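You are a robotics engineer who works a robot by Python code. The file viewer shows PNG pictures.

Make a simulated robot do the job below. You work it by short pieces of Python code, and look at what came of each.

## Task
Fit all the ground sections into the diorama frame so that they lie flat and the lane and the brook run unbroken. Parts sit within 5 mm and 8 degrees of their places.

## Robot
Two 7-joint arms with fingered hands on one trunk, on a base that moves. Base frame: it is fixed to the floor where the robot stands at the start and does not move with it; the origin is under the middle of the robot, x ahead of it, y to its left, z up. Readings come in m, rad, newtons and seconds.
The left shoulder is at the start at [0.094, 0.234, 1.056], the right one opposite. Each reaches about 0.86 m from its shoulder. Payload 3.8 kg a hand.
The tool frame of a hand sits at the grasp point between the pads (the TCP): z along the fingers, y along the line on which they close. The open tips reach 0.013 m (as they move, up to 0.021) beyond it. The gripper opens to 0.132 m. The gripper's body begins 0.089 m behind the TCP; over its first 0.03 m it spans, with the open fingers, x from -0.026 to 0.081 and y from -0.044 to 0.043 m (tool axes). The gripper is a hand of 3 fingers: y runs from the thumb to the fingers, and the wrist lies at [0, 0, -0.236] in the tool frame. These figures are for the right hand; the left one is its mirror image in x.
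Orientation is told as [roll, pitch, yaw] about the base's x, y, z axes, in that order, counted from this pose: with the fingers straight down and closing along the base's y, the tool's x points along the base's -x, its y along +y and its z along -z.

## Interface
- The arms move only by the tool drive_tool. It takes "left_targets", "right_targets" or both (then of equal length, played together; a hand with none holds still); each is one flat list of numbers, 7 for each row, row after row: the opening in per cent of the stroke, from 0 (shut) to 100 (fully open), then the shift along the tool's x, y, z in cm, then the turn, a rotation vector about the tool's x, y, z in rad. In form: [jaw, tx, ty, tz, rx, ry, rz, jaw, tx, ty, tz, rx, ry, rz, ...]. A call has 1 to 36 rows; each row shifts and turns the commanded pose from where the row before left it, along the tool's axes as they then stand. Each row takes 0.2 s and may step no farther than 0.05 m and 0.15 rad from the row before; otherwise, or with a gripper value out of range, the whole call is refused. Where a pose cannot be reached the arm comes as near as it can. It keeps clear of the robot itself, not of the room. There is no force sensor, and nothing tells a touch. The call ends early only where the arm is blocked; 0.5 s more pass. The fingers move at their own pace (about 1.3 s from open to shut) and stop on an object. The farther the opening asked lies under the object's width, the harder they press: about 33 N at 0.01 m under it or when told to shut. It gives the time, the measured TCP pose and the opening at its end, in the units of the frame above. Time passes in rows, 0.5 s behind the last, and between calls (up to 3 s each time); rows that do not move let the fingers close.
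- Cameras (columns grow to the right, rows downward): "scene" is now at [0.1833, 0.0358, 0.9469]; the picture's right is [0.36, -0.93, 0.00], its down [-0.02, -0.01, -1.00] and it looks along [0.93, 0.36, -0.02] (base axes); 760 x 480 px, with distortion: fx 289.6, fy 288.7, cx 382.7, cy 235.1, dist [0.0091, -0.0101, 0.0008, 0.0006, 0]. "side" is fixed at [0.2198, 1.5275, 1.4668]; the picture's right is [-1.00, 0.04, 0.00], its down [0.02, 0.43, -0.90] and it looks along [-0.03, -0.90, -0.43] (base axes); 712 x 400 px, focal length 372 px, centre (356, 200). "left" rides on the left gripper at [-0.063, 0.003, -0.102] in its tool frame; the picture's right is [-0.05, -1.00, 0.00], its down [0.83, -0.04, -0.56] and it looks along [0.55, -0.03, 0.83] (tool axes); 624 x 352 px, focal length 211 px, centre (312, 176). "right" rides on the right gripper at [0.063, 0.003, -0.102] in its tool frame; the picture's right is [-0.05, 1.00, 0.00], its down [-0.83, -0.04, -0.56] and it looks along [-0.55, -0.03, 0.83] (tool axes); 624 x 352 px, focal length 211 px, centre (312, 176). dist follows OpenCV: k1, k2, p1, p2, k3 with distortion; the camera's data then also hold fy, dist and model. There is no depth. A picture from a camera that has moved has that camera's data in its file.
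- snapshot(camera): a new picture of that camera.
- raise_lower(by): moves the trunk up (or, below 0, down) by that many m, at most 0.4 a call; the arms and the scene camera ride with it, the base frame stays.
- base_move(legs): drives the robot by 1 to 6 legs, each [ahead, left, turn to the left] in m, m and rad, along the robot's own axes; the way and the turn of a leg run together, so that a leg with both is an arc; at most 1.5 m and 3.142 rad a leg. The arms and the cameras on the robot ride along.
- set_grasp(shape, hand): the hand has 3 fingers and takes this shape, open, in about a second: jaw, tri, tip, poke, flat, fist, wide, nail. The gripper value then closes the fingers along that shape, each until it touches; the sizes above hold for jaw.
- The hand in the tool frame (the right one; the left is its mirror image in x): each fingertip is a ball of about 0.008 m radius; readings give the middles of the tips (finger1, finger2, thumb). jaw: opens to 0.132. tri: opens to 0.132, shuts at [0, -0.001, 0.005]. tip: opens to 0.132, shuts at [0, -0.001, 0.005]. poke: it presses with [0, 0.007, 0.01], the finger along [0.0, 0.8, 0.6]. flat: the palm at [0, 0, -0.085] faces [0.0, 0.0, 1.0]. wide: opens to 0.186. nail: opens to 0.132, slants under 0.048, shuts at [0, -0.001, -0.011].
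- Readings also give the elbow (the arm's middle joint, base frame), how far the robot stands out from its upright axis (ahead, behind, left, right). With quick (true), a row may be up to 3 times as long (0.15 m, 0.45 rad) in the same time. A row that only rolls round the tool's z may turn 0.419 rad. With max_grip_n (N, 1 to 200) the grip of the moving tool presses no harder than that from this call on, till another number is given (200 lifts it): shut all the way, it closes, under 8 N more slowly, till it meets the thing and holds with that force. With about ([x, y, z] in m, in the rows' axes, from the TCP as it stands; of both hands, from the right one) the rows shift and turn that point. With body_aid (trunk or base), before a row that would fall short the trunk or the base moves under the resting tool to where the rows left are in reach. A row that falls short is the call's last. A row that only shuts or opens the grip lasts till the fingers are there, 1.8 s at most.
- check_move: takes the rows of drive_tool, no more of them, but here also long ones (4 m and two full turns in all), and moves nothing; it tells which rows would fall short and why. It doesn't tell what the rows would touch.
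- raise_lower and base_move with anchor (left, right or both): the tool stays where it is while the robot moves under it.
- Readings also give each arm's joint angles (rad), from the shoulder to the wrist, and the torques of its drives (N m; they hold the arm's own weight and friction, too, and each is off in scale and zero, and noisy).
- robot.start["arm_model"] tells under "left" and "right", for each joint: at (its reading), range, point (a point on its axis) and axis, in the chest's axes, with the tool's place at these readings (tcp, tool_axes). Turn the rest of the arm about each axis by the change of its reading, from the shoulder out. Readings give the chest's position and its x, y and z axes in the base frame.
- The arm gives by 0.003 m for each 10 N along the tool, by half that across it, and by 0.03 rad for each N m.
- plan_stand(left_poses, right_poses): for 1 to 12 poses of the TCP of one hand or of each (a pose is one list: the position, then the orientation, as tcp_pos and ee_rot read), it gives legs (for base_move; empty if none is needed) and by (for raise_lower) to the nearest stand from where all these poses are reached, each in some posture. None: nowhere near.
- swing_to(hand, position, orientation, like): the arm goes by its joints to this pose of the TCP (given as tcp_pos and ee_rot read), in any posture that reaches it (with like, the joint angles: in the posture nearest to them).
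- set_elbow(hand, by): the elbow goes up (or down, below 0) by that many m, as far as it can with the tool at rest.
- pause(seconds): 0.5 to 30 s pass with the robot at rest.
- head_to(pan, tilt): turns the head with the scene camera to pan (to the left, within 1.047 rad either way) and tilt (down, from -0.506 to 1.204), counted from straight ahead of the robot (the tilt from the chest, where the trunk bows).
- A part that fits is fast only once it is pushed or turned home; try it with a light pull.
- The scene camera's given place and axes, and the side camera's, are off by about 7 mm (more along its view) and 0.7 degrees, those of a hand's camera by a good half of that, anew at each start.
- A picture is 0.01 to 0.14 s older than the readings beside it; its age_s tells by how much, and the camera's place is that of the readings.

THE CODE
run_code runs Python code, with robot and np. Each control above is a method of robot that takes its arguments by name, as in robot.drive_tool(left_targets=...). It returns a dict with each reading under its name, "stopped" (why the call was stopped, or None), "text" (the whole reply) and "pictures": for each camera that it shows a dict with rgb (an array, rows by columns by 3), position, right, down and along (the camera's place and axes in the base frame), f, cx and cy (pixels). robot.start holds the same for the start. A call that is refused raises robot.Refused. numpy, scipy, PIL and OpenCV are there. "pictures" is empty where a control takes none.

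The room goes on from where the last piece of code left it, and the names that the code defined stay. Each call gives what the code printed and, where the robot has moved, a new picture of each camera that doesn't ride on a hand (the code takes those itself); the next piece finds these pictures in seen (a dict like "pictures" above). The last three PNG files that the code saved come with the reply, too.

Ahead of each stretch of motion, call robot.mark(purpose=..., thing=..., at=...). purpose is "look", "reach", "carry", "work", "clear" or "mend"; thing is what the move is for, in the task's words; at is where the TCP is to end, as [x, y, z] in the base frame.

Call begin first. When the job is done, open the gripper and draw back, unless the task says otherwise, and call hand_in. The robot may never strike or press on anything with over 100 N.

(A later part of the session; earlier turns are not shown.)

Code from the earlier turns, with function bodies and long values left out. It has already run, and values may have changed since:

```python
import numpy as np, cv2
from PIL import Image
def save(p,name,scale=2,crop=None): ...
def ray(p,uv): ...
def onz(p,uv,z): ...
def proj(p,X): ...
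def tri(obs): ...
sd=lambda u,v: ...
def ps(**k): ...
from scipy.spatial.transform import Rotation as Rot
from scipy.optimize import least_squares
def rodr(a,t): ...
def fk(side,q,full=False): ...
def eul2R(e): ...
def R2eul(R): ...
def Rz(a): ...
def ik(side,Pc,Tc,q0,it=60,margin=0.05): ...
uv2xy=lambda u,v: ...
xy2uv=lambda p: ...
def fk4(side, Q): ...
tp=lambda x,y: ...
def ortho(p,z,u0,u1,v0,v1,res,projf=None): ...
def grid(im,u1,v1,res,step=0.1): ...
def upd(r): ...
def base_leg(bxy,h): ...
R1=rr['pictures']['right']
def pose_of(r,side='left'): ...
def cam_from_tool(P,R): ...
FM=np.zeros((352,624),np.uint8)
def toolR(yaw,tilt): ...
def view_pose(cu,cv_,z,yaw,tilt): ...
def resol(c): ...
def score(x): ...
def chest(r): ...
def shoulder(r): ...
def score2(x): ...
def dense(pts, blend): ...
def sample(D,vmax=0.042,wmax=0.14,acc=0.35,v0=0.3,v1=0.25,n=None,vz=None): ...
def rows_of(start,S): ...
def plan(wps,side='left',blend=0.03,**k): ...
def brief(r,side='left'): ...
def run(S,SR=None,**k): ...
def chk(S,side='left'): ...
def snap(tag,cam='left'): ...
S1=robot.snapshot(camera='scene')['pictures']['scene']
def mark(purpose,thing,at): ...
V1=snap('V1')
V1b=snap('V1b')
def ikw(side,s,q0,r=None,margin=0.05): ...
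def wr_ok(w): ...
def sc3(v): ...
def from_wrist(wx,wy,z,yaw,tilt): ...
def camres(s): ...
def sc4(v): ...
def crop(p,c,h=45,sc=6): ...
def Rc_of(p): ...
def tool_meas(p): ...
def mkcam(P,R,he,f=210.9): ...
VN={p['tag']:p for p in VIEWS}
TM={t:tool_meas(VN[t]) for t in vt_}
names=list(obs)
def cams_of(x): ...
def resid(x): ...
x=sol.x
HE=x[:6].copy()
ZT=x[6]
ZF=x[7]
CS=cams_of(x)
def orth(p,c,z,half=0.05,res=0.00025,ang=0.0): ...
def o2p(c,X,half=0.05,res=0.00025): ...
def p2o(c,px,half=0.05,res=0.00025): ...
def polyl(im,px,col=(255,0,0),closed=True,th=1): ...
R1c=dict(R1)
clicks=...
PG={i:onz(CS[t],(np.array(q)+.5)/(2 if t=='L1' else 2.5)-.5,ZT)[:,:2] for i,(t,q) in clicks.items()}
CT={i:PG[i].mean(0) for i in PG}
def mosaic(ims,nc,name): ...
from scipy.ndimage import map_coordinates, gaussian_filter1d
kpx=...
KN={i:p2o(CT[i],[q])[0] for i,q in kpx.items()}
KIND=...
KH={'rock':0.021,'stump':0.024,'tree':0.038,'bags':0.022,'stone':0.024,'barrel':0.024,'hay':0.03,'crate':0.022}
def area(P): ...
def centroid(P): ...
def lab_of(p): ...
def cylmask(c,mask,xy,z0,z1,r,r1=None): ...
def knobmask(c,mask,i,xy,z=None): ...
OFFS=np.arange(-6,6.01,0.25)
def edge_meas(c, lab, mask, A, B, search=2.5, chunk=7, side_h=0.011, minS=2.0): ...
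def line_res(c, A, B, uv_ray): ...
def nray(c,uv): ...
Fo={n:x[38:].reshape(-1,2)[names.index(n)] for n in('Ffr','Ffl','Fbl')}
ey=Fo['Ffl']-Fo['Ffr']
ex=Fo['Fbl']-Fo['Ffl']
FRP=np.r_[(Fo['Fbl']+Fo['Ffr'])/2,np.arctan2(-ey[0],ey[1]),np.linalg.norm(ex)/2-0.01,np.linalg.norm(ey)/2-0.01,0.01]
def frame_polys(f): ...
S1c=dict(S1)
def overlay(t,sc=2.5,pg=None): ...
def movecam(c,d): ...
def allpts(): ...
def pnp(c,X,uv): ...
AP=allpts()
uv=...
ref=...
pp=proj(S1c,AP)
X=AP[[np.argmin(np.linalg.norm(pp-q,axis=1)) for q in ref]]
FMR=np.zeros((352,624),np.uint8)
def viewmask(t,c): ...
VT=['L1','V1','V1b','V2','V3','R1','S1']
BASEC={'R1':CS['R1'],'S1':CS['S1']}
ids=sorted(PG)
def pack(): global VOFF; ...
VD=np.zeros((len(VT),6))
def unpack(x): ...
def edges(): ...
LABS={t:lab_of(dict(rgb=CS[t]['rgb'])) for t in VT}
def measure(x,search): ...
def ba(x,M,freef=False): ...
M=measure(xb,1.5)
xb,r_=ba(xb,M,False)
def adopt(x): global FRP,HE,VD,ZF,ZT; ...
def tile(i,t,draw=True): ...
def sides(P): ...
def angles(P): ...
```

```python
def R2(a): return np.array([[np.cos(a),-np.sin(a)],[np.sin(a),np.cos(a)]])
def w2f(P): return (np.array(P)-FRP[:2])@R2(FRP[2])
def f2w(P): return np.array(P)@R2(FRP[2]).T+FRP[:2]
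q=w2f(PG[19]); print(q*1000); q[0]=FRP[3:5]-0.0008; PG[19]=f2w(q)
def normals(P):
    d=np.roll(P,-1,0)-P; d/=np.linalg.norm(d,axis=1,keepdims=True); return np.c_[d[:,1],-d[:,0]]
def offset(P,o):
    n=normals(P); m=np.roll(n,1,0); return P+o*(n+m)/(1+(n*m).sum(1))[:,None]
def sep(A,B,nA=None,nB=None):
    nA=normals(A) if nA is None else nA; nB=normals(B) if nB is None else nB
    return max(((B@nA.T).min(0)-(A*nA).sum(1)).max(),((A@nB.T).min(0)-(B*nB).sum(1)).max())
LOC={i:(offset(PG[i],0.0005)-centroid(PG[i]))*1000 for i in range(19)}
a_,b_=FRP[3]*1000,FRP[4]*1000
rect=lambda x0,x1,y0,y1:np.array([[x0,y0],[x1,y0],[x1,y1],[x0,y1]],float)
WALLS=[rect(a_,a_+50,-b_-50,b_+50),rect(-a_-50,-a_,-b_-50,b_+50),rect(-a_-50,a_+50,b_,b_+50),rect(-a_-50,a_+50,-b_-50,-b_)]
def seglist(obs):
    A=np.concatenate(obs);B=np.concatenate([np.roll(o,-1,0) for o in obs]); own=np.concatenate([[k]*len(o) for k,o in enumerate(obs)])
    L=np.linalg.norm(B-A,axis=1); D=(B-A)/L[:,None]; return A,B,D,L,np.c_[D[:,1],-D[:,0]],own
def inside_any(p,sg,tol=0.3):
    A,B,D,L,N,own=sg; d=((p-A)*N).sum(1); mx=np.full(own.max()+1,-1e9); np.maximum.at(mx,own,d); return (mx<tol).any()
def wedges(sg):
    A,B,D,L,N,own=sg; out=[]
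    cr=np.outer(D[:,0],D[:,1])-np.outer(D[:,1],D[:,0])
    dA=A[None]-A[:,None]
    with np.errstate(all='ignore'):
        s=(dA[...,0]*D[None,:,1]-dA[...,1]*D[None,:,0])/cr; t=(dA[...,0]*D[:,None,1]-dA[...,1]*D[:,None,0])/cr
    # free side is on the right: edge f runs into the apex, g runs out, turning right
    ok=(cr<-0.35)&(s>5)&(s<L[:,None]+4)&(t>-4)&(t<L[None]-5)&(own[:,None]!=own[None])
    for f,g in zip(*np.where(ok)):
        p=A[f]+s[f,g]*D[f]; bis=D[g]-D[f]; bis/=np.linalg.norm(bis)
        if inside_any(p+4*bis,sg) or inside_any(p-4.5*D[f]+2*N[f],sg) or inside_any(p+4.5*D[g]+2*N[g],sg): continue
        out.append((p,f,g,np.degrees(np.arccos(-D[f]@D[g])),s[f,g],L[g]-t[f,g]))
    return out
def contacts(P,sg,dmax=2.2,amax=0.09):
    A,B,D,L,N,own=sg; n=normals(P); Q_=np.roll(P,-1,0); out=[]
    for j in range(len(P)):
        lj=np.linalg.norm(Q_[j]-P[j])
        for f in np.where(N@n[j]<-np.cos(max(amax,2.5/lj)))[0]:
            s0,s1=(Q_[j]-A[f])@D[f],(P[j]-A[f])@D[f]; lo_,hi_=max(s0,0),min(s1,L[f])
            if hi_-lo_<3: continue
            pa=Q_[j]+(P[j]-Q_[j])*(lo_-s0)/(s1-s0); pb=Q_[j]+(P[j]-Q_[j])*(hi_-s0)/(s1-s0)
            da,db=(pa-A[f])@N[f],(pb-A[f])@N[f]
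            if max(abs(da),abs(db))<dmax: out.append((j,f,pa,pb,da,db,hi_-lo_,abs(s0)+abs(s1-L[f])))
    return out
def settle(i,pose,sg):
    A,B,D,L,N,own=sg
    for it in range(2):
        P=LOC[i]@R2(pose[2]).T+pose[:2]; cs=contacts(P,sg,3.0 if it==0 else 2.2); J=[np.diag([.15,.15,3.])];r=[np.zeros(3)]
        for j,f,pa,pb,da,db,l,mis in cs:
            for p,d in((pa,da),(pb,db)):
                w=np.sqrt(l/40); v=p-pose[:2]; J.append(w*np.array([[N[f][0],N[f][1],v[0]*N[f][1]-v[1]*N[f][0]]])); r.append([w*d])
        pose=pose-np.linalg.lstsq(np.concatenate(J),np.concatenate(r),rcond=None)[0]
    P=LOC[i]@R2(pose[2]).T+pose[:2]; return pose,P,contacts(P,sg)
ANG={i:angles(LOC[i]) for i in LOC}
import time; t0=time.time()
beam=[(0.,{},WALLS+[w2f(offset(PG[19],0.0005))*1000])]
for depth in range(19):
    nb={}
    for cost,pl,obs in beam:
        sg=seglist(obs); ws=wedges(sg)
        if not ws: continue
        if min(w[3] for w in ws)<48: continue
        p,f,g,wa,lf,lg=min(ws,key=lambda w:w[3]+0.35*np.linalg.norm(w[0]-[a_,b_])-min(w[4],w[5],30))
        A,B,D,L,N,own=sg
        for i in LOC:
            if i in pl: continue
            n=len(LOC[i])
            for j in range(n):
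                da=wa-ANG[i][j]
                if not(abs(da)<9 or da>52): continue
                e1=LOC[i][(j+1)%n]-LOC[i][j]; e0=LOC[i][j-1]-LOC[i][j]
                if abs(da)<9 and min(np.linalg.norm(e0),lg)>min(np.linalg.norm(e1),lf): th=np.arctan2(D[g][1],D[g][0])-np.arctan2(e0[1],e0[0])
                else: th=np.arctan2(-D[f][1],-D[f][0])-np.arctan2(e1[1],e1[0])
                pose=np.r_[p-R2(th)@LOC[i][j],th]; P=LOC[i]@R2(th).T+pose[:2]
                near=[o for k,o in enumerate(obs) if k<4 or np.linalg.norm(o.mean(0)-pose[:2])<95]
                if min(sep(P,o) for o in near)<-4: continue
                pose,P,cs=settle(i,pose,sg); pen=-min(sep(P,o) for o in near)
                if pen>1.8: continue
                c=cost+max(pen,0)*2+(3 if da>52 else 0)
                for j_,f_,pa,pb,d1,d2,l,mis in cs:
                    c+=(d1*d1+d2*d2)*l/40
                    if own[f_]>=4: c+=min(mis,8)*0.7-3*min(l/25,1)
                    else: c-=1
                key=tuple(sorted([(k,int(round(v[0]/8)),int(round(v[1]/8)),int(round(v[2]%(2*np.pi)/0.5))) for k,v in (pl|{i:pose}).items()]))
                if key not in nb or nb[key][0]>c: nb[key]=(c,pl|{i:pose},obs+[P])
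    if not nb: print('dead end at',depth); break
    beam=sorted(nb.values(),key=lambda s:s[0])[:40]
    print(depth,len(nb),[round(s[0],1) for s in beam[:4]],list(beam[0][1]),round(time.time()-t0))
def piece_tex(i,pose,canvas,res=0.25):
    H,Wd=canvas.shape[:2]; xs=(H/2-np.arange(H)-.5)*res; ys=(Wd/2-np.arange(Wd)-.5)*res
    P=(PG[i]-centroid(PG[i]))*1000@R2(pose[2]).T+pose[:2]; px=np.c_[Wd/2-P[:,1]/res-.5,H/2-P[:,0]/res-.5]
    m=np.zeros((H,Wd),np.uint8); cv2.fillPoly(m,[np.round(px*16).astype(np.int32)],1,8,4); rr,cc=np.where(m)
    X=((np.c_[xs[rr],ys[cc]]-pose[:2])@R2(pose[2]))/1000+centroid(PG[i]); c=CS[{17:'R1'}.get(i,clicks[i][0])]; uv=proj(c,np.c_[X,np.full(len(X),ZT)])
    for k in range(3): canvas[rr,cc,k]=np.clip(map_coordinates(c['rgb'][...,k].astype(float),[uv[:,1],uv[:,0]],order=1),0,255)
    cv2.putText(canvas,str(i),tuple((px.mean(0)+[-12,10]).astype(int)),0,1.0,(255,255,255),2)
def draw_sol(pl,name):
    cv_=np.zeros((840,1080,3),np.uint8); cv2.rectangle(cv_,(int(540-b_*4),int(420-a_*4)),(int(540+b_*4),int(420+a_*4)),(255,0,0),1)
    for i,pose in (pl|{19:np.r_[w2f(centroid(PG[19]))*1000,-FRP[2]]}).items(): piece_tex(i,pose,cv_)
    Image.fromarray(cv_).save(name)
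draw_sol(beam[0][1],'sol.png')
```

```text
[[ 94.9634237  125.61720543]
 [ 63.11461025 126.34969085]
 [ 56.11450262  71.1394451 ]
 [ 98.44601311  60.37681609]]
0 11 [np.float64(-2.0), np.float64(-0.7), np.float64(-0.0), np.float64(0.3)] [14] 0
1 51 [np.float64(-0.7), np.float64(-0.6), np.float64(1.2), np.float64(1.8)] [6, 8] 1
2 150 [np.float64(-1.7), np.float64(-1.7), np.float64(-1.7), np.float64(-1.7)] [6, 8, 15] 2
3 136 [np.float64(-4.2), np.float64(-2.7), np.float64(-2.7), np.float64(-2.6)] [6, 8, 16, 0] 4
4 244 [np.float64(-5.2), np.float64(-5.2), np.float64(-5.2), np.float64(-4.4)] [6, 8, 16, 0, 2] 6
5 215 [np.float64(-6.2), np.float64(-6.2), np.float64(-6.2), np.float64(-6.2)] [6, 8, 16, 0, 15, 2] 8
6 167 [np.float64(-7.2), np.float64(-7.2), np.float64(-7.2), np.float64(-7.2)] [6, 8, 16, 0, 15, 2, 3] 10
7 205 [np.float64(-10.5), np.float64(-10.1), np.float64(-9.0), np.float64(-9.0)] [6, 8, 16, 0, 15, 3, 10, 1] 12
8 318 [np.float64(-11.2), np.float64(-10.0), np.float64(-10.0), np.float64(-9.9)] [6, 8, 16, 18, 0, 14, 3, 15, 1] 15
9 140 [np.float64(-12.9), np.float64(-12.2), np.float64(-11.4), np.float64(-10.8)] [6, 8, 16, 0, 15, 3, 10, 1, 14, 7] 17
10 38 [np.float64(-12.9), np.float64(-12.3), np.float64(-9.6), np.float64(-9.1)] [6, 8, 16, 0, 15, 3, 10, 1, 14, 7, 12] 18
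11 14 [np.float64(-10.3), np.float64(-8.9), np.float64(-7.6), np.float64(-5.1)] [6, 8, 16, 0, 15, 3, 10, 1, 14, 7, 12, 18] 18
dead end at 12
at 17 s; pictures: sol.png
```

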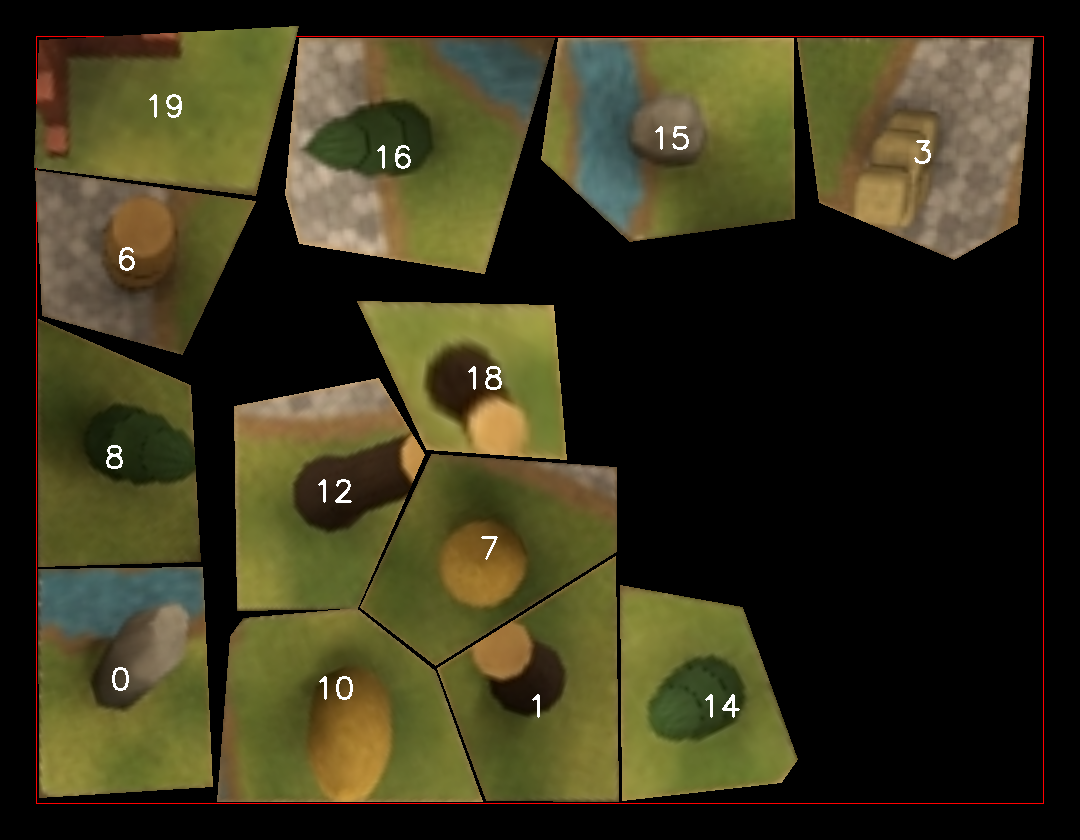

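```python
# fixed corner: fit its two free edges at an own height; frame floor from the inner foot of the walls
def fit_fixed():
    z=ZT+0.006; P=onz(CS['V1b'],proj(CS['V1b'],np.c_[PG[19],np.full(4,ZT)]),z)[:,:2]; q=w2f(P)
    p=np.r_[q[1,0],q[2],q[3,1],z]; cx,cy=FRP[3:5]-0.0008
    mk=lambda p:np.c_[f2w(np.array([[cx,cy],[p[0],cy],[p[1],p[2]],[cx,p[3]]])),np.full(4,p[4])]
    for s_ in(3,2,1.5):
        V=mk(p); ms=[]
        for t in('V1','V1b','V2'):
            m=viewmask(t,CS[t])
            for j in(1,2):
                for uv,w,sw in edge_meas(CS[t],LABS[t],m,V[j],V[j+1],s_): ms.append((t,j,nray(CS[t],uv),w))
        s=least_squares(lambda p:np.array([line_res(CS[t],mk(p)[j][None],mk(p)[j+1][None],nr)[0]*w for t,j,nr,w in ms]),p,x_scale=1e-3,loss='cauchy',f_scale=0.3); p=s.x
    print(p.round(4),len(ms),np.median(np.abs(s.fun)),[(t,j) for t,j,_,_ in ms]); return mk(p)
V19=fit_fixed(); ZP=V19[0,2]
fi=frame_polys(FRP)[1]
for z0 in(0.816,):
    for t in('V1','V1b','V2'):
        m=viewmask(t,CS[t])
        for j in range(4):
            A,B=np.r_[fi[j],z0],np.r_[fi[(j+1)%4],z0]; nrm=np.array([(B-A)[1],-(B-A)[0],0]); nrm/=np.linalg.norm(nrm)
            if (CS[t]['position']-A)@nrm<0.08: continue
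            zs=[]
            for uv,w,sw in edge_meas(CS[t],LABS[t],m,A,B,2.5,14):
                d=ray(CS[t],uv)[0]; zs.append(CS[t]['position'][2]+d[2]*((A-CS[t]['position'])@nrm)/(d@nrm))
            if zs: print(t,j,len(zs),np.median(zs).round(4))
Image.fromarray(np.hstack([crop(V1b,(250,70),45,8),crop(V1,(20,180),45,8)])).save('z.png')
```

```text
[0.0583 0.0541 0.0707 0.0602 0.831 ] 22 0.12021175035833573 [('V1', 1), ('V1', 1), ('V1', 1), ('V1', 2), ('V1', 2), ('V1', 2), ('V1b', 1), ('V1b', 1), ('V1b', 1), ('V1b', 1), ('V1b', 1), ('V1b', 2), ('V1b', 2), ('V1b', 2), ('V1b', 2), ('V1b', 2), ('V1b', 2), ('V2', 1), ('V2', 1), ('V2', 1), ('V2', 1), ('V2', 1)]
V1 2 7 0.8172
V1b 0 12 0.8167
V1b 3 12 0.8164
V2 1 4 0.8162
at 17 s; pictures: z.png
```

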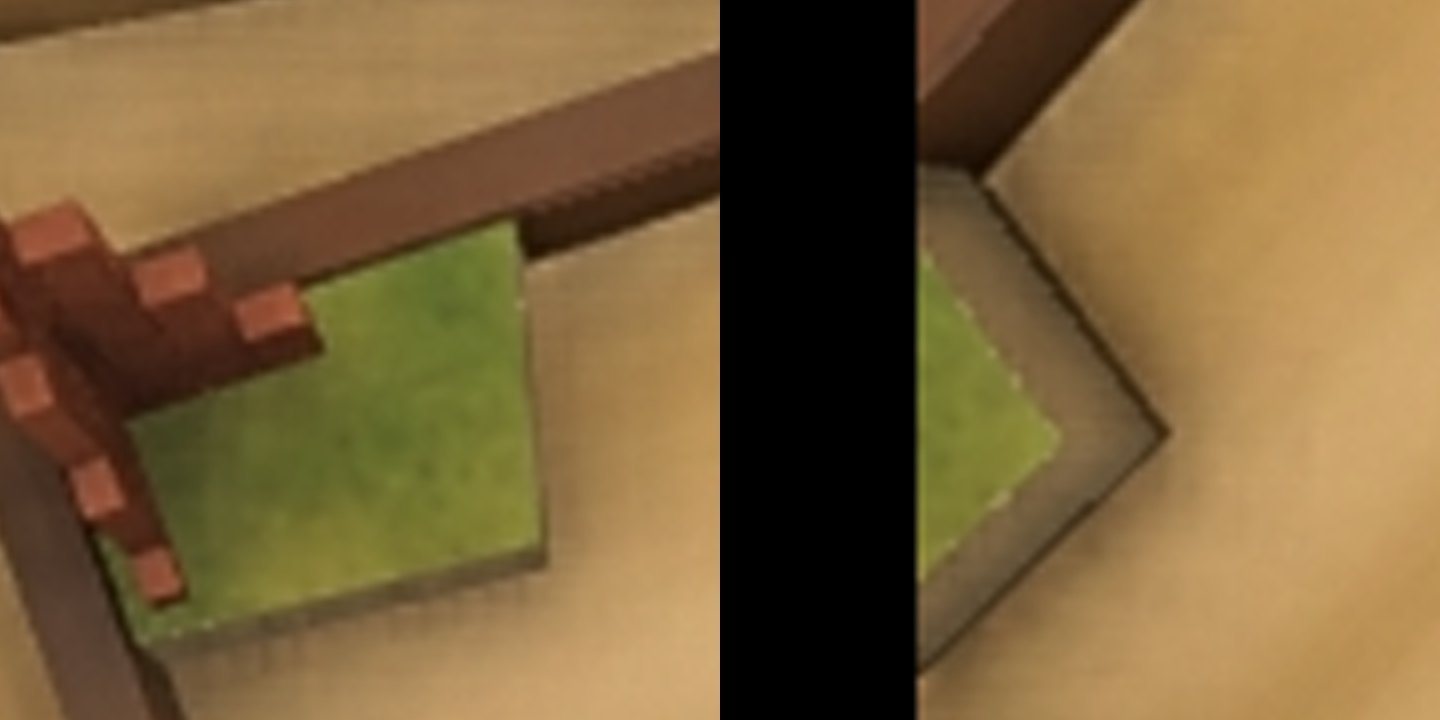

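```python
ZP=0.8292
V=V19.copy(); V[:,:2]=onz(CS['V1b'],proj(CS['V1b'],V19),ZP)[:,:2]; q=w2f(V[:,:2]); q[0]=FRP[3:5]-0.0008; q[1,1]=q[0,1]; q[3,0]=q[0,0]; PG[19]=f2w(q); print(q*1000,sides(q)*1000,angles(q))
def classify(lab):
    L_,a,b=lab[...,0],lab[...,1],lab[...,2]
    cl=np.zeros(L_.shape,int) # 0 grass 1 dirt 2 lane 3 water
    cl[(a>-3)&(b>=16)]=1; cl[(a>-3)&(b<16)]=2; cl[(a<=-3)&(b<5)]=3; return cl
EC={}
for i in range(19):
    t={17:'R1'}.get(i,clicks[i][0]); c=CS[t]; m=np.zeros((352,624),np.uint8); knobmask(c,m,i,KN[i]); P=PG[i]; Pi=offset(P,-0.0022); EC[i]=[]
    for j in range(len(P)):
        s=np.linspace(0,1,21); X=Pi[j]+np.outer(s,Pi[(j+1)%len(P)]-Pi[j]); uv=np.clip(np.round(proj(c,np.c_[X,np.full(21,ZT)])).astype(int),0,[623,351])
        cl=classify(LABS[t][uv[:,1],uv[:,0]]); cl[m[uv[:,1],uv[:,0]]>0]=4; EC[i].append(cl)
    print(i,' '.join(''.join('g.LW?'[k] for k in e) for e in EC[i]))
EC[19]=[np.zeros(21,int)]*4
MC=np.array([[0,.25,1,1,0],[.25,0,.25,.25,0],[1,.25,0,1,0],[1,.25,1,0,0],[0,0,0,0,0]])
def solve(width=60):
  t0=time.time()
  beam=[(0.,{},WALLS+[w2f(offset(PG[19],0.0005))*1000])]
  for depth in range(19):
    nb={}
    for cost,pl,obs in beam:
        sg=seglist(obs); ws=wedges(sg)
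        if not ws or min(w[3] for w in ws)<48: continue
        p,f,g,wa,lf,lg=min(ws,key=lambda w:0.5*w[3]+0.6*np.linalg.norm(w[0]-[a_,b_])-min(w[4],w[5],30))
        A,B,D,L,N,own=sg; ecl=[None]*16+[e for k in [19]+list(pl) for e in EC[k]]
        for i in LOC:
            if i in pl: continue
            n=len(LOC[i])
            for j in range(n):
                da=wa-ANG[i][j]
                if not(abs(da)<9 or da>52): continue
                e1=LOC[i][(j+1)%n]-LOC[i][j]; e0=LOC[i][j-1]-LOC[i][j]
                if abs(da)<9 and min(np.linalg.norm(e0),lg)>min(np.linalg.norm(e1),lf): th=np.arctan2(D[g][1],D[g][0])-np.arctan2(e0[1],e0[0])
                else: th=np.arctan2(-D[f][1],-D[f][0])-np.arctan2(e1[1],e1[0])
                pose=np.r_[p-R2(th)@LOC[i][j],th]; P=LOC[i]@R2(th).T+pose[:2]
                near=[o for k,o in enumerate(obs) if k<4 or np.linalg.norm(o.mean(0)-pose[:2])<95]
                if min(sep(P,o) for o in near)<-4: continue
                pose,P,cs=settle(i,pose,sg); pen=-min(sep(P,o) for o in near)
                if pen>2.0: continue
                c=cost+max(pen,0)*1.5+(4 if da>52 else 0)
                for j_,f_,pa,pb,d1,d2,l,mis in cs:
                    c+=(d1*d1+d2*d2)*l/40
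                    if own[f_]>=4:
                        c+=min(mis,10)*0.6-3.5*min(l/25,1)
                        X=pa+np.outer(np.linspace(0.05,.95,12),pb-pa); e=P[(j_+1)%n]-P[j_]
                        k1=np.clip(np.round((X-P[j_])@e/(e@e)*20),0,20).astype(int); k2=np.clip(np.round((X-A[f_])@D[f_]/L[f_]*20),0,20).astype(int)
                        c+=MC[EC[i][j_][k1],ecl[f_][k2]].mean()*l*0.5
                    else: c-=1
                key=tuple(sorted([(k,int(round(v[0]/8)),int(round(v[1]/8)),int(round(v[2]%(2*np.pi)/0.5))) for k,v in (pl|{i:pose}).items()]))
                if key not in nb or nb[key][0]>c: nb[key]=(c,pl|{i:pose},obs+[P])
    if not nb: print('dead end at',depth); break
    beam=sorted(nb.values(),key=lambda s:s[0])[:width]
    print(depth,len(nb),[float(round(s[0],1)) for s in beam[:4]],list(beam[0][1]),round(time.time()-t0))
  return beam
beam=solve()
draw_sol(beam[0][1],'sol.png')
```

```text
[[ 94.96347133 125.01182821]
 [ 59.03035777 125.01182821]
 [ 54.76964193  70.73857952]
 [ 94.96347133  60.13634354]] [35.93311356 54.44023532 41.56863397 64.87548467] [ 90.          94.48879292 100.28797721  75.22322987]
0 ggggggggggggggggggggg gggggggggggg????????? ????WWWWWWWWWWWWWWWWW WWWWW..gggggggggggggg
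1 ggggggggggggggggggggg ggggggggggggggggggggg gggggggggg?????????gg ggggggggggggggggggggg
2 ggggggggggggggggggggg ggggggg......LLLLLLLL LLLLLLLLLLLLLLLLLLLLL LLLL...gggggggggggggg ggggg????????gggggggg
3 ?????????????LLLLLLLL LLLLLLLLLLLLLLL...... .........LLLLLLLLLLLL LLLLLLLLLL...gggggggg gggggggggggggggggggg?
4 ggggggggggggggggggggg ggggggggggggggggggggg ggggggggggggg....LLLL LLLLLLLLLLLLLLLLLLLLL LLLLLLLLLLLLLLLLLLLLL LLLLLLL.....ggggggggg ggggggggggggggggggggg
5 gggggggg....LLL.LLLLL LLLLLLLLLLL........gg ggggggggggggg........ .....LLLLLLLLLLLLL... .LLLLLL.........ggggg ggggggggggggggggggggg
6 LLLLLLLLLLLLLLLLL.... .gggggggggggggggggggg ggggg.????????LLLLLLL LLLLLLLLLLLLLLLLLLLLL
7 ggggggggggggggggggggg ggggggggggggggggggggg ggggggg........LLLLLL LLLLLL.........gggggg ggggggggggggggggggggg
8 ggggggggggggggggggggg ggggggggggggggggggggg ggggggggggggggggggggg ggggggggg???????ggggg
9 .??????????????????.. .......L...L.L....... ..LLLL.LLLLLLL....LLg gWWWWWWWWWgLL..gggggg gggggggggggggggggg.?.
10 ggggggggggggggggggggg ggggggggggggggggggggg ggggggggggggggggggggg gggggggggggggg....... .gggggggg............ ..ggggg???????ggggggg
11 ggggg?????????????ggg ggggggggggggggggggggg ggggggggggggggggggggg ggggggggggggggggggggg ggggggggggggggggggggg ggggggggggggggggggggg
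12 ?????????.......LLLL. .LLLLLLLLLLLLL....... ...gggggggggggggggggg ggggggggggggggggggggg gggggggggggg?????????
13 ggggggggggggggggggggg ggggggggggggggggggggg ggggggggggggggggggggg ggggggggggggggggggggg ggggggg????????gggggg ggggggggggggggggggggg
14 ggggggggggggggggggggg ggggggggggggggggggggg ggggggggggggggggggggg ggggggggggggggg?ggggg ggggggggggggggggggggg
15 ...gggggggggggggggggg ggggggggggggggggggggg ggggggggggggg.LWWWWW. ..........ggggggggggg ggg...ggWWWWWWWWWWWg.
16 .LLLLLLLLLL??????LL.L LLLLL....LLLLLL..LLL. .L.LLLLLL...ggggggggg ggggggggggggg.gWWWWL. ..gWWWWWWL.ggg...LLL.
17 .gggggggggggggggggg.. ..................... ..................... ..................... ........g..gWWgWg.... .ggggggggggggggggggg.
18 gggggggggggggggggggg. .gg????????????????gg ggggggggggggggggggggg ggggggggggggggggggggg
0 16 [-3.5, -2.5, -1.0, 1.5] [13] 0
1 90 [-7.3, -6.4, -5.5, -4.5] [13, 6] 1
2 378 [-11.2, -9.3, -8.5, -8.3] [13, 6, 11] 4
3 148 [-14.1, -12.2, -11.3, -9.5] [13, 6, 11, 18] 6
4 247 [-15.5, -15.3, -13.7, -13.5] [13, 6, 11, 18, 0] 8
5 130 [-19.1, -18.8, -18.2, -18.2] [13, 6, 11, 18, 0, 14] 10
6 78 [-21.8, -21.6, -21.0, -20.9] [13, 6, 11, 18, 0, 14, 12] 12
7 45 [-24.1, -23.2, -18.8, -9.1] [13, 6, 11, 18, 2, 14, 12, 5] 14
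8 11 [-22.1, -20.6, -11.3, -9.5] [13, 6, 11, 18, 2, 3, 12, 5, 4] 15
9 14 [-22.5, -21.7, -18.1, -13.6] [13, 6, 11, 18, 2, 14, 12, 5, 4, 9] 15
10 11 [-27.8, -27.0, -23.4, -18.9] [13, 6, 11, 18, 2, 14, 12, 5, 4, 9, 8] 15
11 31 [-27.5, -24.5, -23.1, -20.3] [13, 6, 11, 18, 2, 14, 12, 5, 4, 9, 8, 16] 16
12 8 [-17.3, -10.7, -5.2, 2.4] [13, 6, 11, 18, 2, 14, 12, 5, 4, 1, 8, 16, 15] 16
13 1 [12.8] [13, 6, 11, 18, 2, 14, 12, 5, 4, 7, 8, 16, 1, 10] 17
dead end at 14
at 17 s; pictures: sol.png
```

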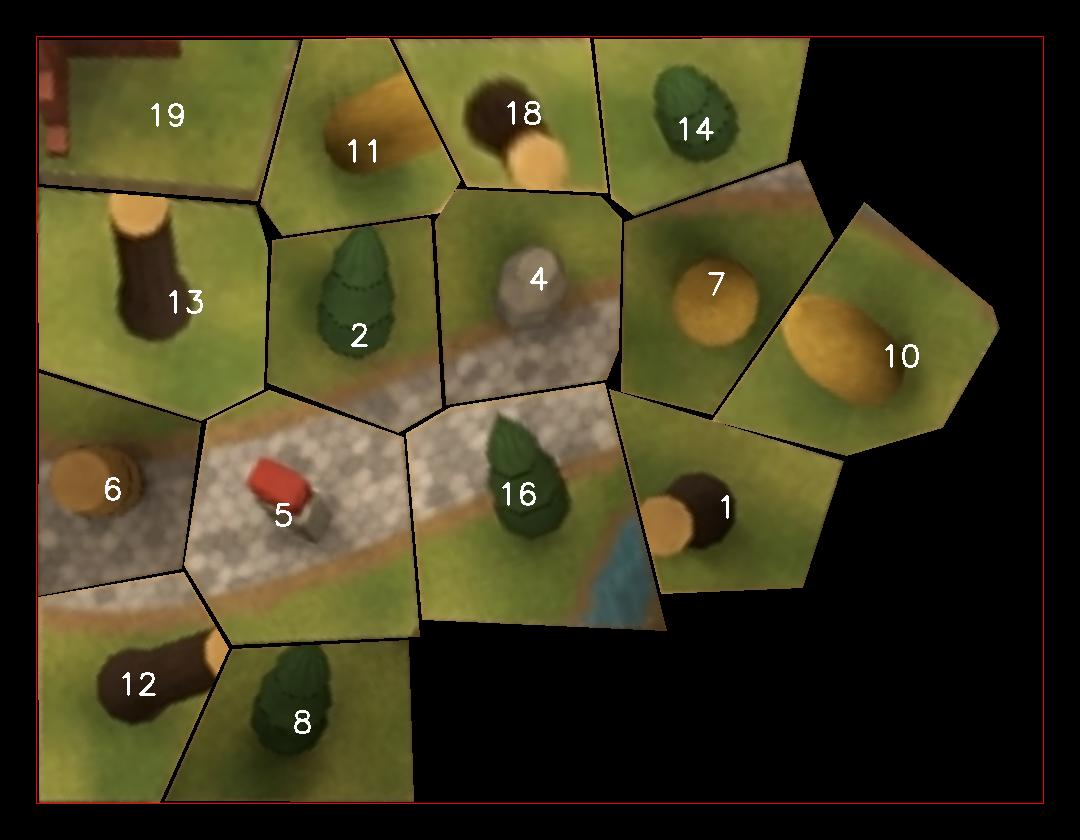

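```python
def classify(lab):
    L_,a,b=lab[...,0],lab[...,1],lab[...,2]
    cl=np.zeros(L_.shape,int)
    cl[(a>-3)&(b>=22)]=1; cl[(a>-3)&(b<22)]=2; cl[(a<=-3)&(b<8)]=3; return cl
for i in range(19):
    t=clicks[i][0]; c=CS[t]; m=np.zeros((352,624),np.uint8); knobmask(c,m,i,KN[i]); P=PG[i]; Pi=offset(P,-0.0028); EC[i]=[]
    for j in range(len(P)):
        s=np.linspace(0,1,21); X=Pi[j]+np.outer(s,Pi[(j+1)%len(P)]-Pi[j]); uv=np.clip(np.round(proj(c,np.c_[X,np.full(21,ZT)])).astype(int),0,[623,351])
        cl=classify(LABS[t][uv[:,1],uv[:,0]]); cl[m[uv[:,1],uv[:,0]]>0]=4; EC[i].append(cl)
    if i in(9,17): print(i,' '.join(''.join('g.LW?'[k] for k in e) for e in EC[i]))
beam=solve(80)
draw_sol(beam[0][1],'sol.png')
```

```text
9 ????????????????????. .LLLLLLLLLLLLLLLLLLLL LLLLLLLLLLLLLLLLLLLWW WWWWWWWWWWWLLLLLggggg gggggggggggggggggg.??
17 ggggggggggggggggggg.. ..........LLLLLLLLLLL LLLLLLLLLLLLLLLLLLLLL LLLLLLLLLLLLLLLLLLLLL LL???????ggWWWWWWL.gg ggggggggggggggggggggg
0 16 [-3.5, -2.5, -1.0, 1.5] [13] 0
1 90 [-7.3, -6.4, -5.5, -4.5] [13, 6] 1
2 495 [-11.2, -9.3, -8.5, -8.3] [13, 6, 11] 5
3 209 [-14.1, -12.2, -11.3, -9.5] [13, 6, 11, 18] 7
4 311 [-15.5, -15.3, -13.7, -13.5] [13, 6, 11, 18, 0] 11
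5 168 [-19.1, -18.8, -18.2, -18.2] [13, 6, 11, 18, 0, 14] 13
6 83 [-23.4, -23.2, -22.5, -22.5] [13, 6, 11, 18, 0, 14, 12] 15
7 51 [-24.4, -23.5, -19.1, -10.6] [13, 6, 11, 18, 2, 14, 12, 5] 17
8 11 [-22.4, -20.9, -11.7, -9.9] [13, 6, 11, 18, 2, 3, 12, 5, 4] 19
9 14 [-22.8, -22.1, -18.4, -13.5] [13, 6, 11, 18, 2, 14, 12, 5, 4, 9] 19
10 11 [-28.2, -27.4, -23.7, -18.3] [13, 6, 11, 18, 2, 14, 12, 5, 4, 9, 8] 19
11 31 [-29.4, -25.0, -24.9, -20.7] [13, 6, 11, 18, 2, 14, 12, 5, 4, 9, 8, 16] 20
12 8 [-17.1, -10.6, -6.3, 0.8] [13, 6, 11, 18, 2, 14, 12, 5, 4, 1, 8, 16, 15] 21
13 1 [13.6] [13, 6, 11, 18, 2, 14, 12, 5, 4, 7, 8, 16, 1, 10] 21
dead end at 14
at 17 s; pictures: sol.png
```

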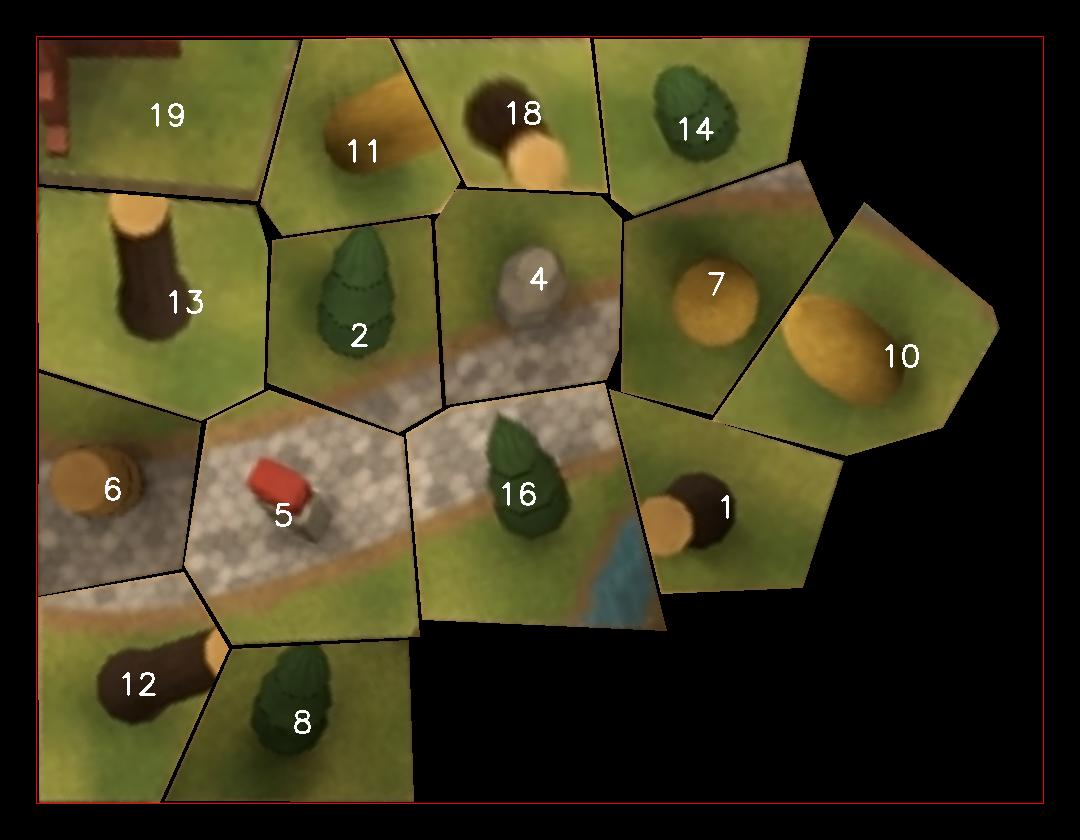

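```python
PL={k:v.copy() for k,v in beam[0][1].items() if k not in(7,1,10)}
def poly_of(i): return w2f(offset(PG[19],0.0005))*1000 if i==19 else LOC[i]@R2(PL[i][2]).T+PL[i][:2]
def attach(i,j,k,l,end='mid'):
    Pk=poly_of(k); A,B=Pk[(l+1)%len(Pk)],Pk[l]; a,b=LOC[i][j],LOC[i][(j+1)%len(LOC[i])]
    th=np.arctan2(*(B-A)[::-1])-np.arctan2(*(b-a)[::-1]); f={'mid':.5,'start':0,'end':1}[end]
    PL[i]=np.r_[A+(B-A)*f-R2(th)@(a+(b-a)*f),th]
attach(17,4,16,4,'start'); attach(9,0,4,5); attach(15,3,14,2); attach(3,4,15,0); attach(0,0,8,2,'end'); attach(10,4,0,2,'end')
attach(1,3,10,0); attach(7,1,1,2)
draw_sol(PL,'sol.png')
```

```text
at 17 s; pictures: sol.png
```

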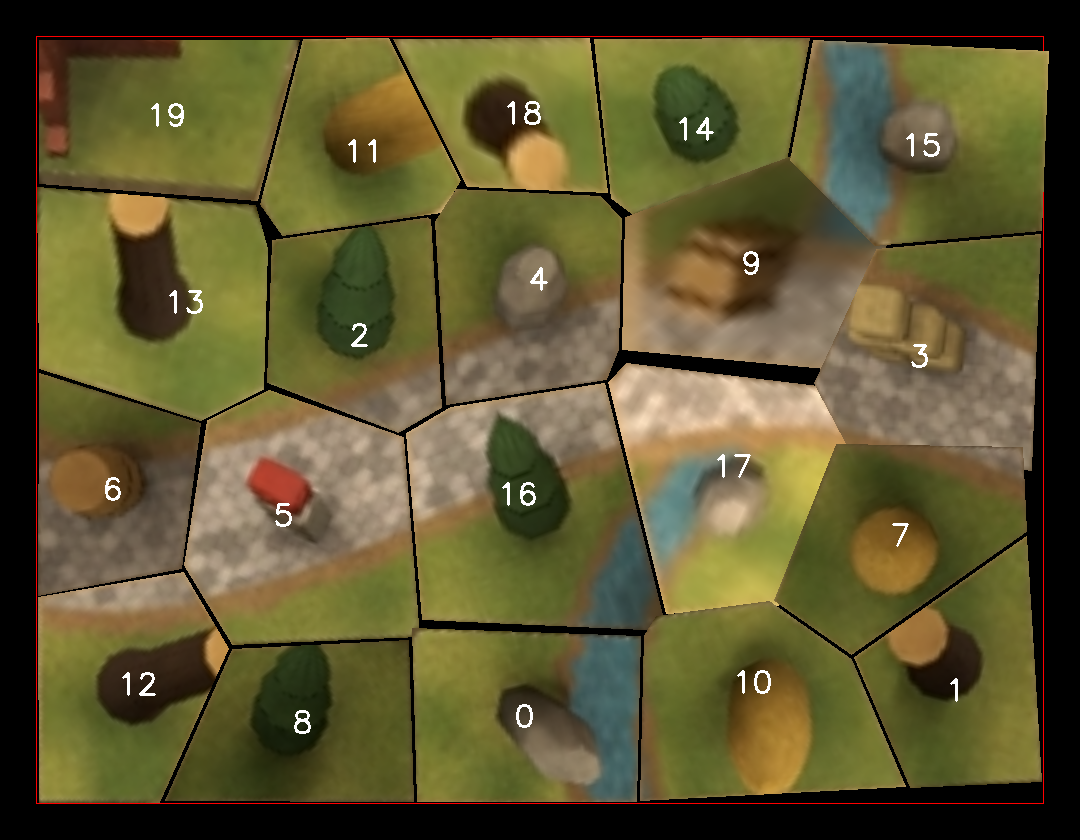

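```python
RAW={i:(PG[i]-centroid(PG[i]))*1000 for i in range(19)}
def rawpoly(i,PL): return w2f(PG[19])*1000 if i==19 else RAW[i]@R2(PL[i][2]).T+PL[i][:2]
def seams(PL,dmax=7):
    out=[]; polys={i:rawpoly(i,PL) for i in range(20)}
    for i in range(20):
        P=polys[i]; n=normals(P)
        for j in range(len(P)):
            a,b=P[j],P[(j+1)%len(P)]; m=(a+b)/2; best=None
            for w,(nw,c) in enumerate((([1,0],a_),([-1,0],a_),([0,1],b_),([0,-1],b_))):
                if n[j]@nw>0.98 and abs(c-m@nw)<dmax: best=(0,-1-w,0)
            for k in range(20):
                if k==i or (best and best[1]<0): continue
                Q_=polys[k]; nk=normals(Q_); mk=(Q_+np.roll(Q_,-1,0))/2
                for l in range(len(Q_)):
                    d=np.linalg.norm(mk[l]-m)
                    if nk[l]@n[j]<-0.9 and d<dmax and (best is None or d<best[0]): best=(d,k,l)
            out.append((i,j,None if best is None else best[1],None if best is None else best[2]))
    return out
SE=seams(PL); print([s[:2] for s in SE if s[2] is None])
WN=np.array([[1,0],[-1,0],[0,1],[0,-1.]]); WC=np.array([a_,a_,b_,b_])
def seam_res(x,ret=False):
    PLx={i:x[3*i:3*i+3] for i in range(19)}; polys={i:rawpoly(i,PLx) for i in range(20)}; out=[];info=[]
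    for i,j,k,l in SE:
        if k is None or (k>=0 and k<i) or (k<0 and i==19): continue
        P=polys[i]; a,b=P[j],P[(j+1)%len(P)]; L=np.linalg.norm(b-a); pts=np.array([a*.8+b*.2,a*.2+b*.8])
        if k<0: d=WC[-1-k]-pts@WN[-1-k]; r=d-x[58]
        else: d=(pts-polys[k][l])@normals(polys[k])[l]; r=d-x[57]
        out.append(r*np.sqrt(L/40)*(0.25 if 9 in(i,k) else 1)); info.append((i,k,round(L),d.round(1).tolist()))
    return info if ret else np.concatenate(out)
s=least_squares(seam_res,np.r_[np.concatenate([PL[i] for i in range(19)]),1,.8],loss='soft_l1',f_scale=0.3,x_scale=np.r_[[1,1,.03]*19,1,1])
print('gaps',s.x[57:]); print(seam_res(s.x,True))
PL={i:s.x[3*i:3*i+3].copy() for i in range(19)}; draw_sol(PL,'sol.png'); GAP=s.x[57:]
polys={i:rawpoly(i,PL) for i in range(20)}
def vor_res(x):
    Sx=x.reshape(-1,2); out=[]
    for i,j,k,l in SE:
        if k is None or k<0: continue
        P=polys[i]; a,b=P[j],P[(j+1)%len(P)]; L=np.linalg.norm(b-a); pts=np.array([a*.8+b*.2,a*.2+b*.8]); n=Sx[k]-Sx[i]; n/=np.linalg.norm(n)
        out.append(((pts-(Sx[k]+Sx[i])/2)@n+GAP[0]/2)*np.sqrt(L/40)*(0.25 if i==9 else 1))
    return np.concatenate(out)
s=least_squares(vor_res,np.array([centroid(polys[i]) for i in range(20)]).ravel(),loss='soft_l1',f_scale=0.3); print('voronoi rms',np.sqrt(np.mean(s.fun**2)),np.abs(s.fun).max())
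SEED=s.x.reshape(-1,2)
for i in range(19): print(i,SEED[i].round(1),((KN[i]-centroid(PG[i]))*1000@R2(PL[i][2]).T+PL[i][:2]).round(1),PL[i][:2].round(1))
```

```text
[(10, 3)]
gaps [0.48926111 1.72897606]
[(0, 8, 43, [0.7, 0.5]), (0, -2, 55, [1.8, 1.7]), (0, 10, 41, [0.4, 1.5]), (0, 16, 57, [0.5, 0.5]), (1, -2, 33, [2.0, 1.8]), (1, -4, 61, [1.8, 1.9]), (1, 7, 53, [0.6, 0.6]), (1, 10, 35, [0.6, 0.5]), (2, 13, 35, [0.5, 0.5]), (2, 5, 35, [0.6, 0.0]), (2, 16, 13, [0.6, 0.6]), (2, 4, 48, [0.4, 0.5]), (2, 11, 40, [0.4, 0.6]), (3, 9, 37, [-0.7, -0.5]), (3, 17, 18, [0.2, 0.2]), (3, 7, 46, [0.8, 0.6]), (3, -4, 59, [1.6, 1.7]), (3, 15, 41, [0.6, 0.6]), (4, 18, 36, [0.4, 0.5]), (4, 11, 10, [0.6, 0.4]), (4, 16, 40, [0.4, 0.5]), (4, 17, 8, [0.1, 1.9]), (4, 9, 33, [-2.7, -2.4]), (4, 14, 8, [0.9, 0.1]), (5, 16, 50, [0.4, 0.4]), (5, 13, 17, [0.4, 0.5]), (5, 6, 37, [0.6, 0.2]), (5, 12, 23, [0.2, 0.4]), (5, 8, 47, [0.4, 0.4]), (6, 13, 42, [0.5, 0.5]), (6, -3, 56, [1.8, 1.6]), (6, 12, 37, [0.4, 0.6]), (7, 10, 24, [0.6, 0.7]), (7, -4, 21, [1.8, 1.7]), (7, 17, 42, [0.5, 0.6]), (8, 12, 41, [0.6, 0.7]), (8, -2, 62, [1.9, 1.6]), (9, 17, 54, [0.3, 0.4]), (9, 15, 31, [-1.9, 0.3]), (9, 14, 45, [0.5, 0.3]), (10, 17, 29, [0.4, 0.4]), (10, -2, 66, [1.7, 1.8]), (11, 18, 40, [0.4, 0.6]), (11, -1, 21, [1.6, 1.8]), (11, 19, 43, [0.5, 0.5]), (11, 13, 9, [-0.6, 1.3]), (12, -3, 51, [1.7, 1.8]), (12, -2, 30, [1.5, 1.6]), (13, 19, 55, [0.5, 0.4]), (13, -3, 45, [1.6, 1.9]), (14, 15, 31, [0.8, 0.1]), (14, -1, 54, [1.6, 1.8]), (14, 18, 40, [0.5, 0.4]), (15, -4, 45, [1.7, 1.7]), (15, -1, 59, [1.9, 1.7]), (16, 17, 64, [0.5, 0.4]), (18, -1, 49, [1.6, 1.8])]
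voronoi rms 0.18076277907603608 0.7716370335334393
0 [-78.4   4.4] [-75.3   1.7] [-72.8   3.1]
1 [ -60.5 -110.4] [ -62.6 -102. ] [ -68.3 -106. ]
2 [34.  38.2] [24.3 45.6] [24.1 44.8]
3 [ 15.4 -97. ] [ 20.6 -97.1] [  17.6 -100.4]
4 [35.6 13. ] [30.7  3.7] [31.3  3.3]
5 [-30.2  60.4] [-23.4  56.9] [-26.   58.8]
6 [-22.9 113.5] [-15.9 105.8] [-15.9 106.4]
7 [-32.2 -92.9] [-35.1 -89.7] [-30.7 -92.1]
8 [-79.8  57.7] [-73.   62.4] [-75.6  57.8]
9 [ 34.  -53.8] [ 38.1 -46.8] [ 34.8 -49.3]
10 [-81.6 -54.7] [-71.9 -57.7] [-72.9 -53.9]
11 [62.5 42. ] [71.1 43.2] [68.1 47.3]
12 [-58.1 106.7] [-64.8  99.4] [-65.5 103.4]
13 [36.4 95. ] [28.3 94.3] [31.1 95.4]
14 [ 82.6 -36.6] [ 71.9 -37.4] [ 75.6 -36.8]
15 [ 73.6 -89. ] [ 69.7 -93.8] [ 70.8 -94.4]
16 [-24.8   2.5] [-19.6   1.5] [-24.2   2.5]
17 [-11.3 -48.9] [-13.3 -45.1] [-14.3 -46.1]
18 [77.9 10.8] [73.4 11.5] [76.4  7.9]
at 17 s; pictures: sol.png
```

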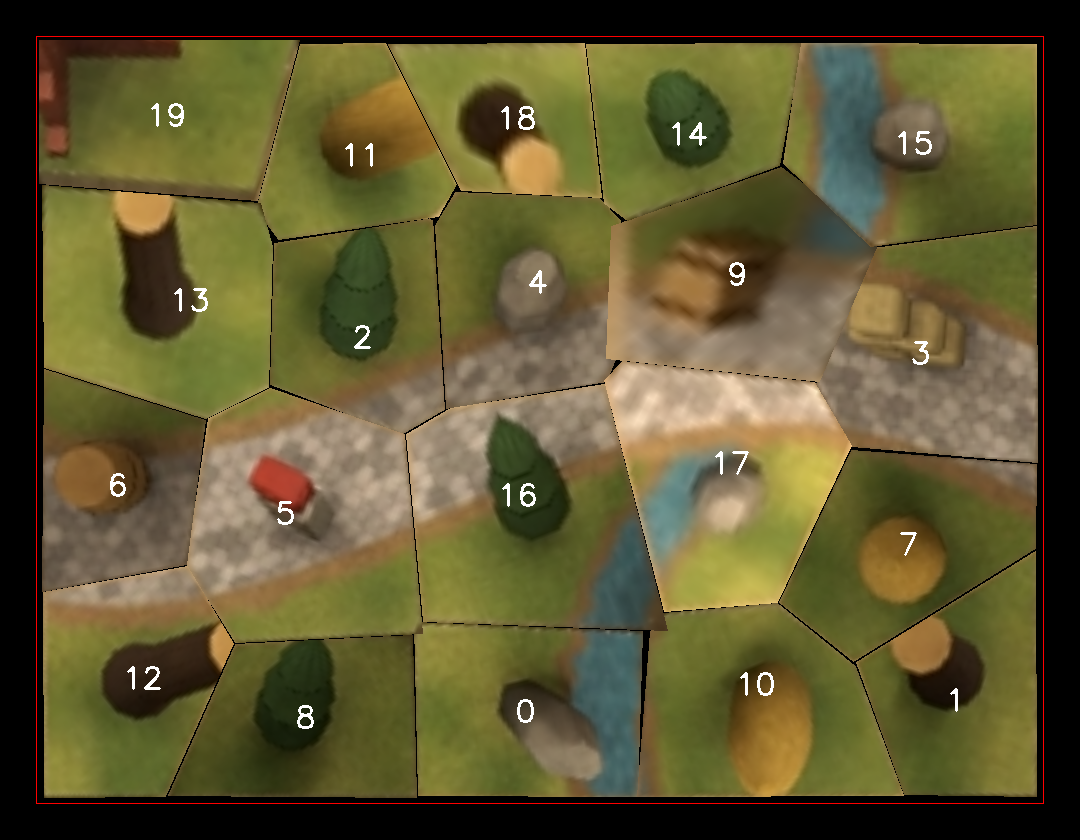

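```python
def clip_poly(P,n,c):
    out=[]; d=P@n-c
    for k in range(len(P)):
        k2=(k+1)%len(P)
        if d[k]<=0: out.append(P[k])
        if d[k]*d[k2]<0: out.append(P[k]+(P[k2]-P[k])*d[k]/(d[k]-d[k2]))
    return np.array(out)
def cell(i,Sx,g,bx_):
    P=rect(-bx_[0],bx_[1],-bx_[2],bx_[3])
    for k in range(20):
        if k!=i:
            n=Sx[k]-Sx[i]; n=n/np.linalg.norm(n); P=clip_poly(P,n,n@(Sx[k]+Sx[i])/2-g/2)
    return P
# joint fit straight on the picture edges: seeds, inset, field box, and each section's pose on the tray
ids19=list(range(20)); MS=[]
PG19z=ZP
cs_,V_=unpack(xb)
for t in VT:
    c=CS[t]; m=viewmask(t,c)
    for i,j,k,l in SE:
        if (t=='S1' and i not in(15,16,17,18)) or (t=='R1' and i not in(14,15,16,17,18)): continue
        if i==19 and (k is None or k<0): continue
        if k is None: k=16
        z=ZP if i==19 else ZT; P=PG[i]; A,B=np.r_[P[j],z],np.r_[P[(j+1)%len(P)],z]
        for uv,w,sw in edge_meas(c,LABS[t],m,A,B,1.5):
            X=onz(c,uv,z)[0]; n=normals(P)[j]; a2=proj(c,np.array([X,X+np.r_[n,0]*1e-3,X+(B-A)/np.linalg.norm(B-A)*1e-3])); tt=a2[2]-a2[0]; tt/=np.linalg.norm(tt); ppm=abs(np.cross(tt,a2[1]-a2[0]))
            Xl=w2f(X[:2])*1000 if i==19 else (X[:2]-centroid(PG[i]))*1000
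            MS.append((i,k,*Xl,w*ppm*(0.5 if t in('S1','R1') else 1)))
MS=np.array(MS); mi=MS[:,0].astype(int); mk=MS[:,1].astype(int)
def jres(x):
    Sx=x[:40].reshape(-1,2); po=np.r_[x[40:97],0,0,0].reshape(-1,3)[mi]; c,s=np.cos(po[:,2]),np.sin(po[:,2])
    X=np.c_[c*MS[:,2]-s*MS[:,3],s*MS[:,2]+c*MS[:,3]]+po[:,:2]
    kk=np.maximum(mk,0); n=Sx[kk]-Sx[mi]; n/=np.maximum(np.linalg.norm(n,axis=1,keepdims=True),1e-9)
    d=((X-(Sx[kk]+Sx[mi])/2)*n).sum(1)+x[97]/2
    wi=np.clip(-1-mk,0,3); dw=(X*WN[wi]).sum(1)-np.array([x[98],x[98],x[99],x[99]])[wi]
    return np.where(mk<0,dw,d)*MS[:,4]
s=least_squares(jres,np.r_[SEED.ravel(),np.concatenate([PL[i] for i in range(19)]),0.5,94.1,124.1],loss='cauchy',f_scale=0.2,x_scale=np.r_[np.ones(40),[1,1,.03]*19,1,1,1])
print('med',np.median(np.abs(s.fun)),'gap,box',s.x[97:],np.sqrt(np.diag(np.linalg.inv(s.jac.T@s.jac)))[97:]*0.15,'frame',a_,b_)
SEED=s.x[:40].reshape(-1,2); G0=s.x[97]; BOX=s.x[[98,98,99,99]]; PLv={i:s.x[40+3*i:43+3*i] for i in range(19)}
CELL={i:cell(i,SEED,G0,BOX) for i in range(20)}
for i in range(20): print(i,sides(CELL[i]).round(1), np.median(np.abs(s.fun[mi==i])).round(2))
# model: SHP[i] outline about its centroid in frame axes (m); HOME[i] nominal place in frame; TRAY[i] pose in the world
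SHP={};HOME={};TRAY={};KLOC={}
for i in range(20):
    c=centroid(CELL[i]); SHP[i]=(CELL[i]-c)/1000; HOME[i]=np.r_[c/1000,0]
    if i<19:
        po=PLv[i]; TRAY[i]=np.r_[R2(-po[2])@(c-po[:2])/1000+centroid(PG[i]),-po[2]]
        KLOC[i]=R2(po[2])@(KN[i]-TRAY[i][:2])
def wpoly(i,po): return SHP[i]@R2(po[2]).T+po[:2]
# is the handle at the centre of the largest inscribed circle?
from scipy.optimize import linprog
for i in range(19):
    n=normals(SHP[i]); r=linprog([0,0,-1],A_ub=np.c_[n,np.ones(len(n))],b_ub=(n*SHP[i]).sum(1)*1000,bounds=[(None,None)]*3)
    print(i,KIND[i],(KLOC[i]*1000).round(1),r.x.round(1),TRAY[i].round(3))
```

```text
med 0.07022310916396961 gap,box [  0.57022581  94.21260698 124.10233205] [0.07582053 0.12675993 0.16512728] frame 95.76347133002409 125.81182820687522
0 [54.4 41.1 55.2  3.5 40.5] 0.08
1 [61.4 53.1 35.5 32.7] 0.04
2 [35.7 11.7 47.2 39.9 35.9] 0.06
3 [59.  40.9 36.7 18.5 46.2] 0.07
4 [ 9.1 47.3 39.5  6.5 35.1  7.7 35.1] 0.07
5 [ 3.5 47.1 35.7 17.5 36.6 22.7 44.4] 0.09
6 [55.5 36.2 36.4 42.4] 0.08
7 [21.1 46.2 42.5 23.7 53.5] 0.08
8 [62.  40.3 44.3 41.6] 0.06
9 [34.9 48.3 36.6 30.4 41.4] 0.06
10 [41.2 66.3 35.4 23.9 28.6  6.5] 0.09
11 [21.5 41.5 10.2 40.1  9.  41.3] 0.11
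12 [50.7 30.4 41.8 22.6 36.3] 0.08
13 [45.4 42.7 17.5 36.1 10.3 53.2] 0.12
14 [53.4 38.6  7.7 41.4 30.7] 0.05
15 [45.1 58.2 30.9 30.4 41. ] 0.1
16 [55.2  6.4 58.9 39.7 11.8 47. ] 0.07
17 [28.4 42.6 18.5 48.5  6.4 58.9] 0.05
18 [49.1 41.  34.8 38.5] 0.04
19 [63.7 35.1 53.2 41.2] 0.1
0 rock [-2.5 -1.5] [-0.   6.6 21.2] [0.934 0.364 1.686]
1 stump [5.5 4. ] [-1.   2.2 20.3] [0.872 0.456 5.353]
2 tree [0.1 0.8] [-0.9  1.2 20.9] [0.877 0.566 0.936]
3 bags [3.  3.3] [-1.2  1.1 24.9] [0.834 0.63  0.36 ]
4 rock [-0.7  0.4] [ 2.2 -0.7 22.6] [0.8   0.546 1.732]
5 stone [ 2.6 -1.9] [-1.4  0.3 27.4] [ 0.773  0.384 -2.436]
6 barrel [ 0.  -0.5] [ 2.4 -1.5 19.2] [0.707 0.603 0.111]
7 hay [-4.5  2.4] [ 1.8  1.6 20.5] [0.681 0.506 1.506]
8 tree [2.7 4.5] [ 1.2 -6.8 19.6] [0.632 0.588 2.763]
9 crate [3.1 4.4] [ 0.5 -3.5 24.1] [ 0.586  0.449 -5.877]
10 hay [ 0.8 -3.9] [ 2.4  1.5 23.7] [ 0.549  0.554 -0.115]
11 hay [ 3.  -4.1] [-0.8 -0.3 19.5] [ 0.512  0.402 -1.437]
12 stump [ 0.8 -4. ] [ 4.4 -0.9 21.5] [0.473 0.536 4.311]
13 stump [-2.7 -1.3] [-0.9 -2.9 25.5] [ 1.001 -0.053 -1.163]
14 tree [-3.7 -0.5] [-0.9  3.6 19.3] [ 0.907 -0.072 -0.913]
15 rock [-1.   0.7] [-1.4  3.1 24.7] [ 0.767 -0.084 -2.15 ]
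16 tree [ 4.5 -1.1] [ 0.2  1.3 27.4] [0.694 0.027 2.295]
17 rock [1.  1.1] [ 1.2 -1.4 24.5] [ 0.627 -0.101  3.228]
18 stump [-2.9  3.7] [-1.  -2.3 18.7] [0.595 0.012 0.14 ]
at 17 s; pictures: none, as the robot has not moved
```

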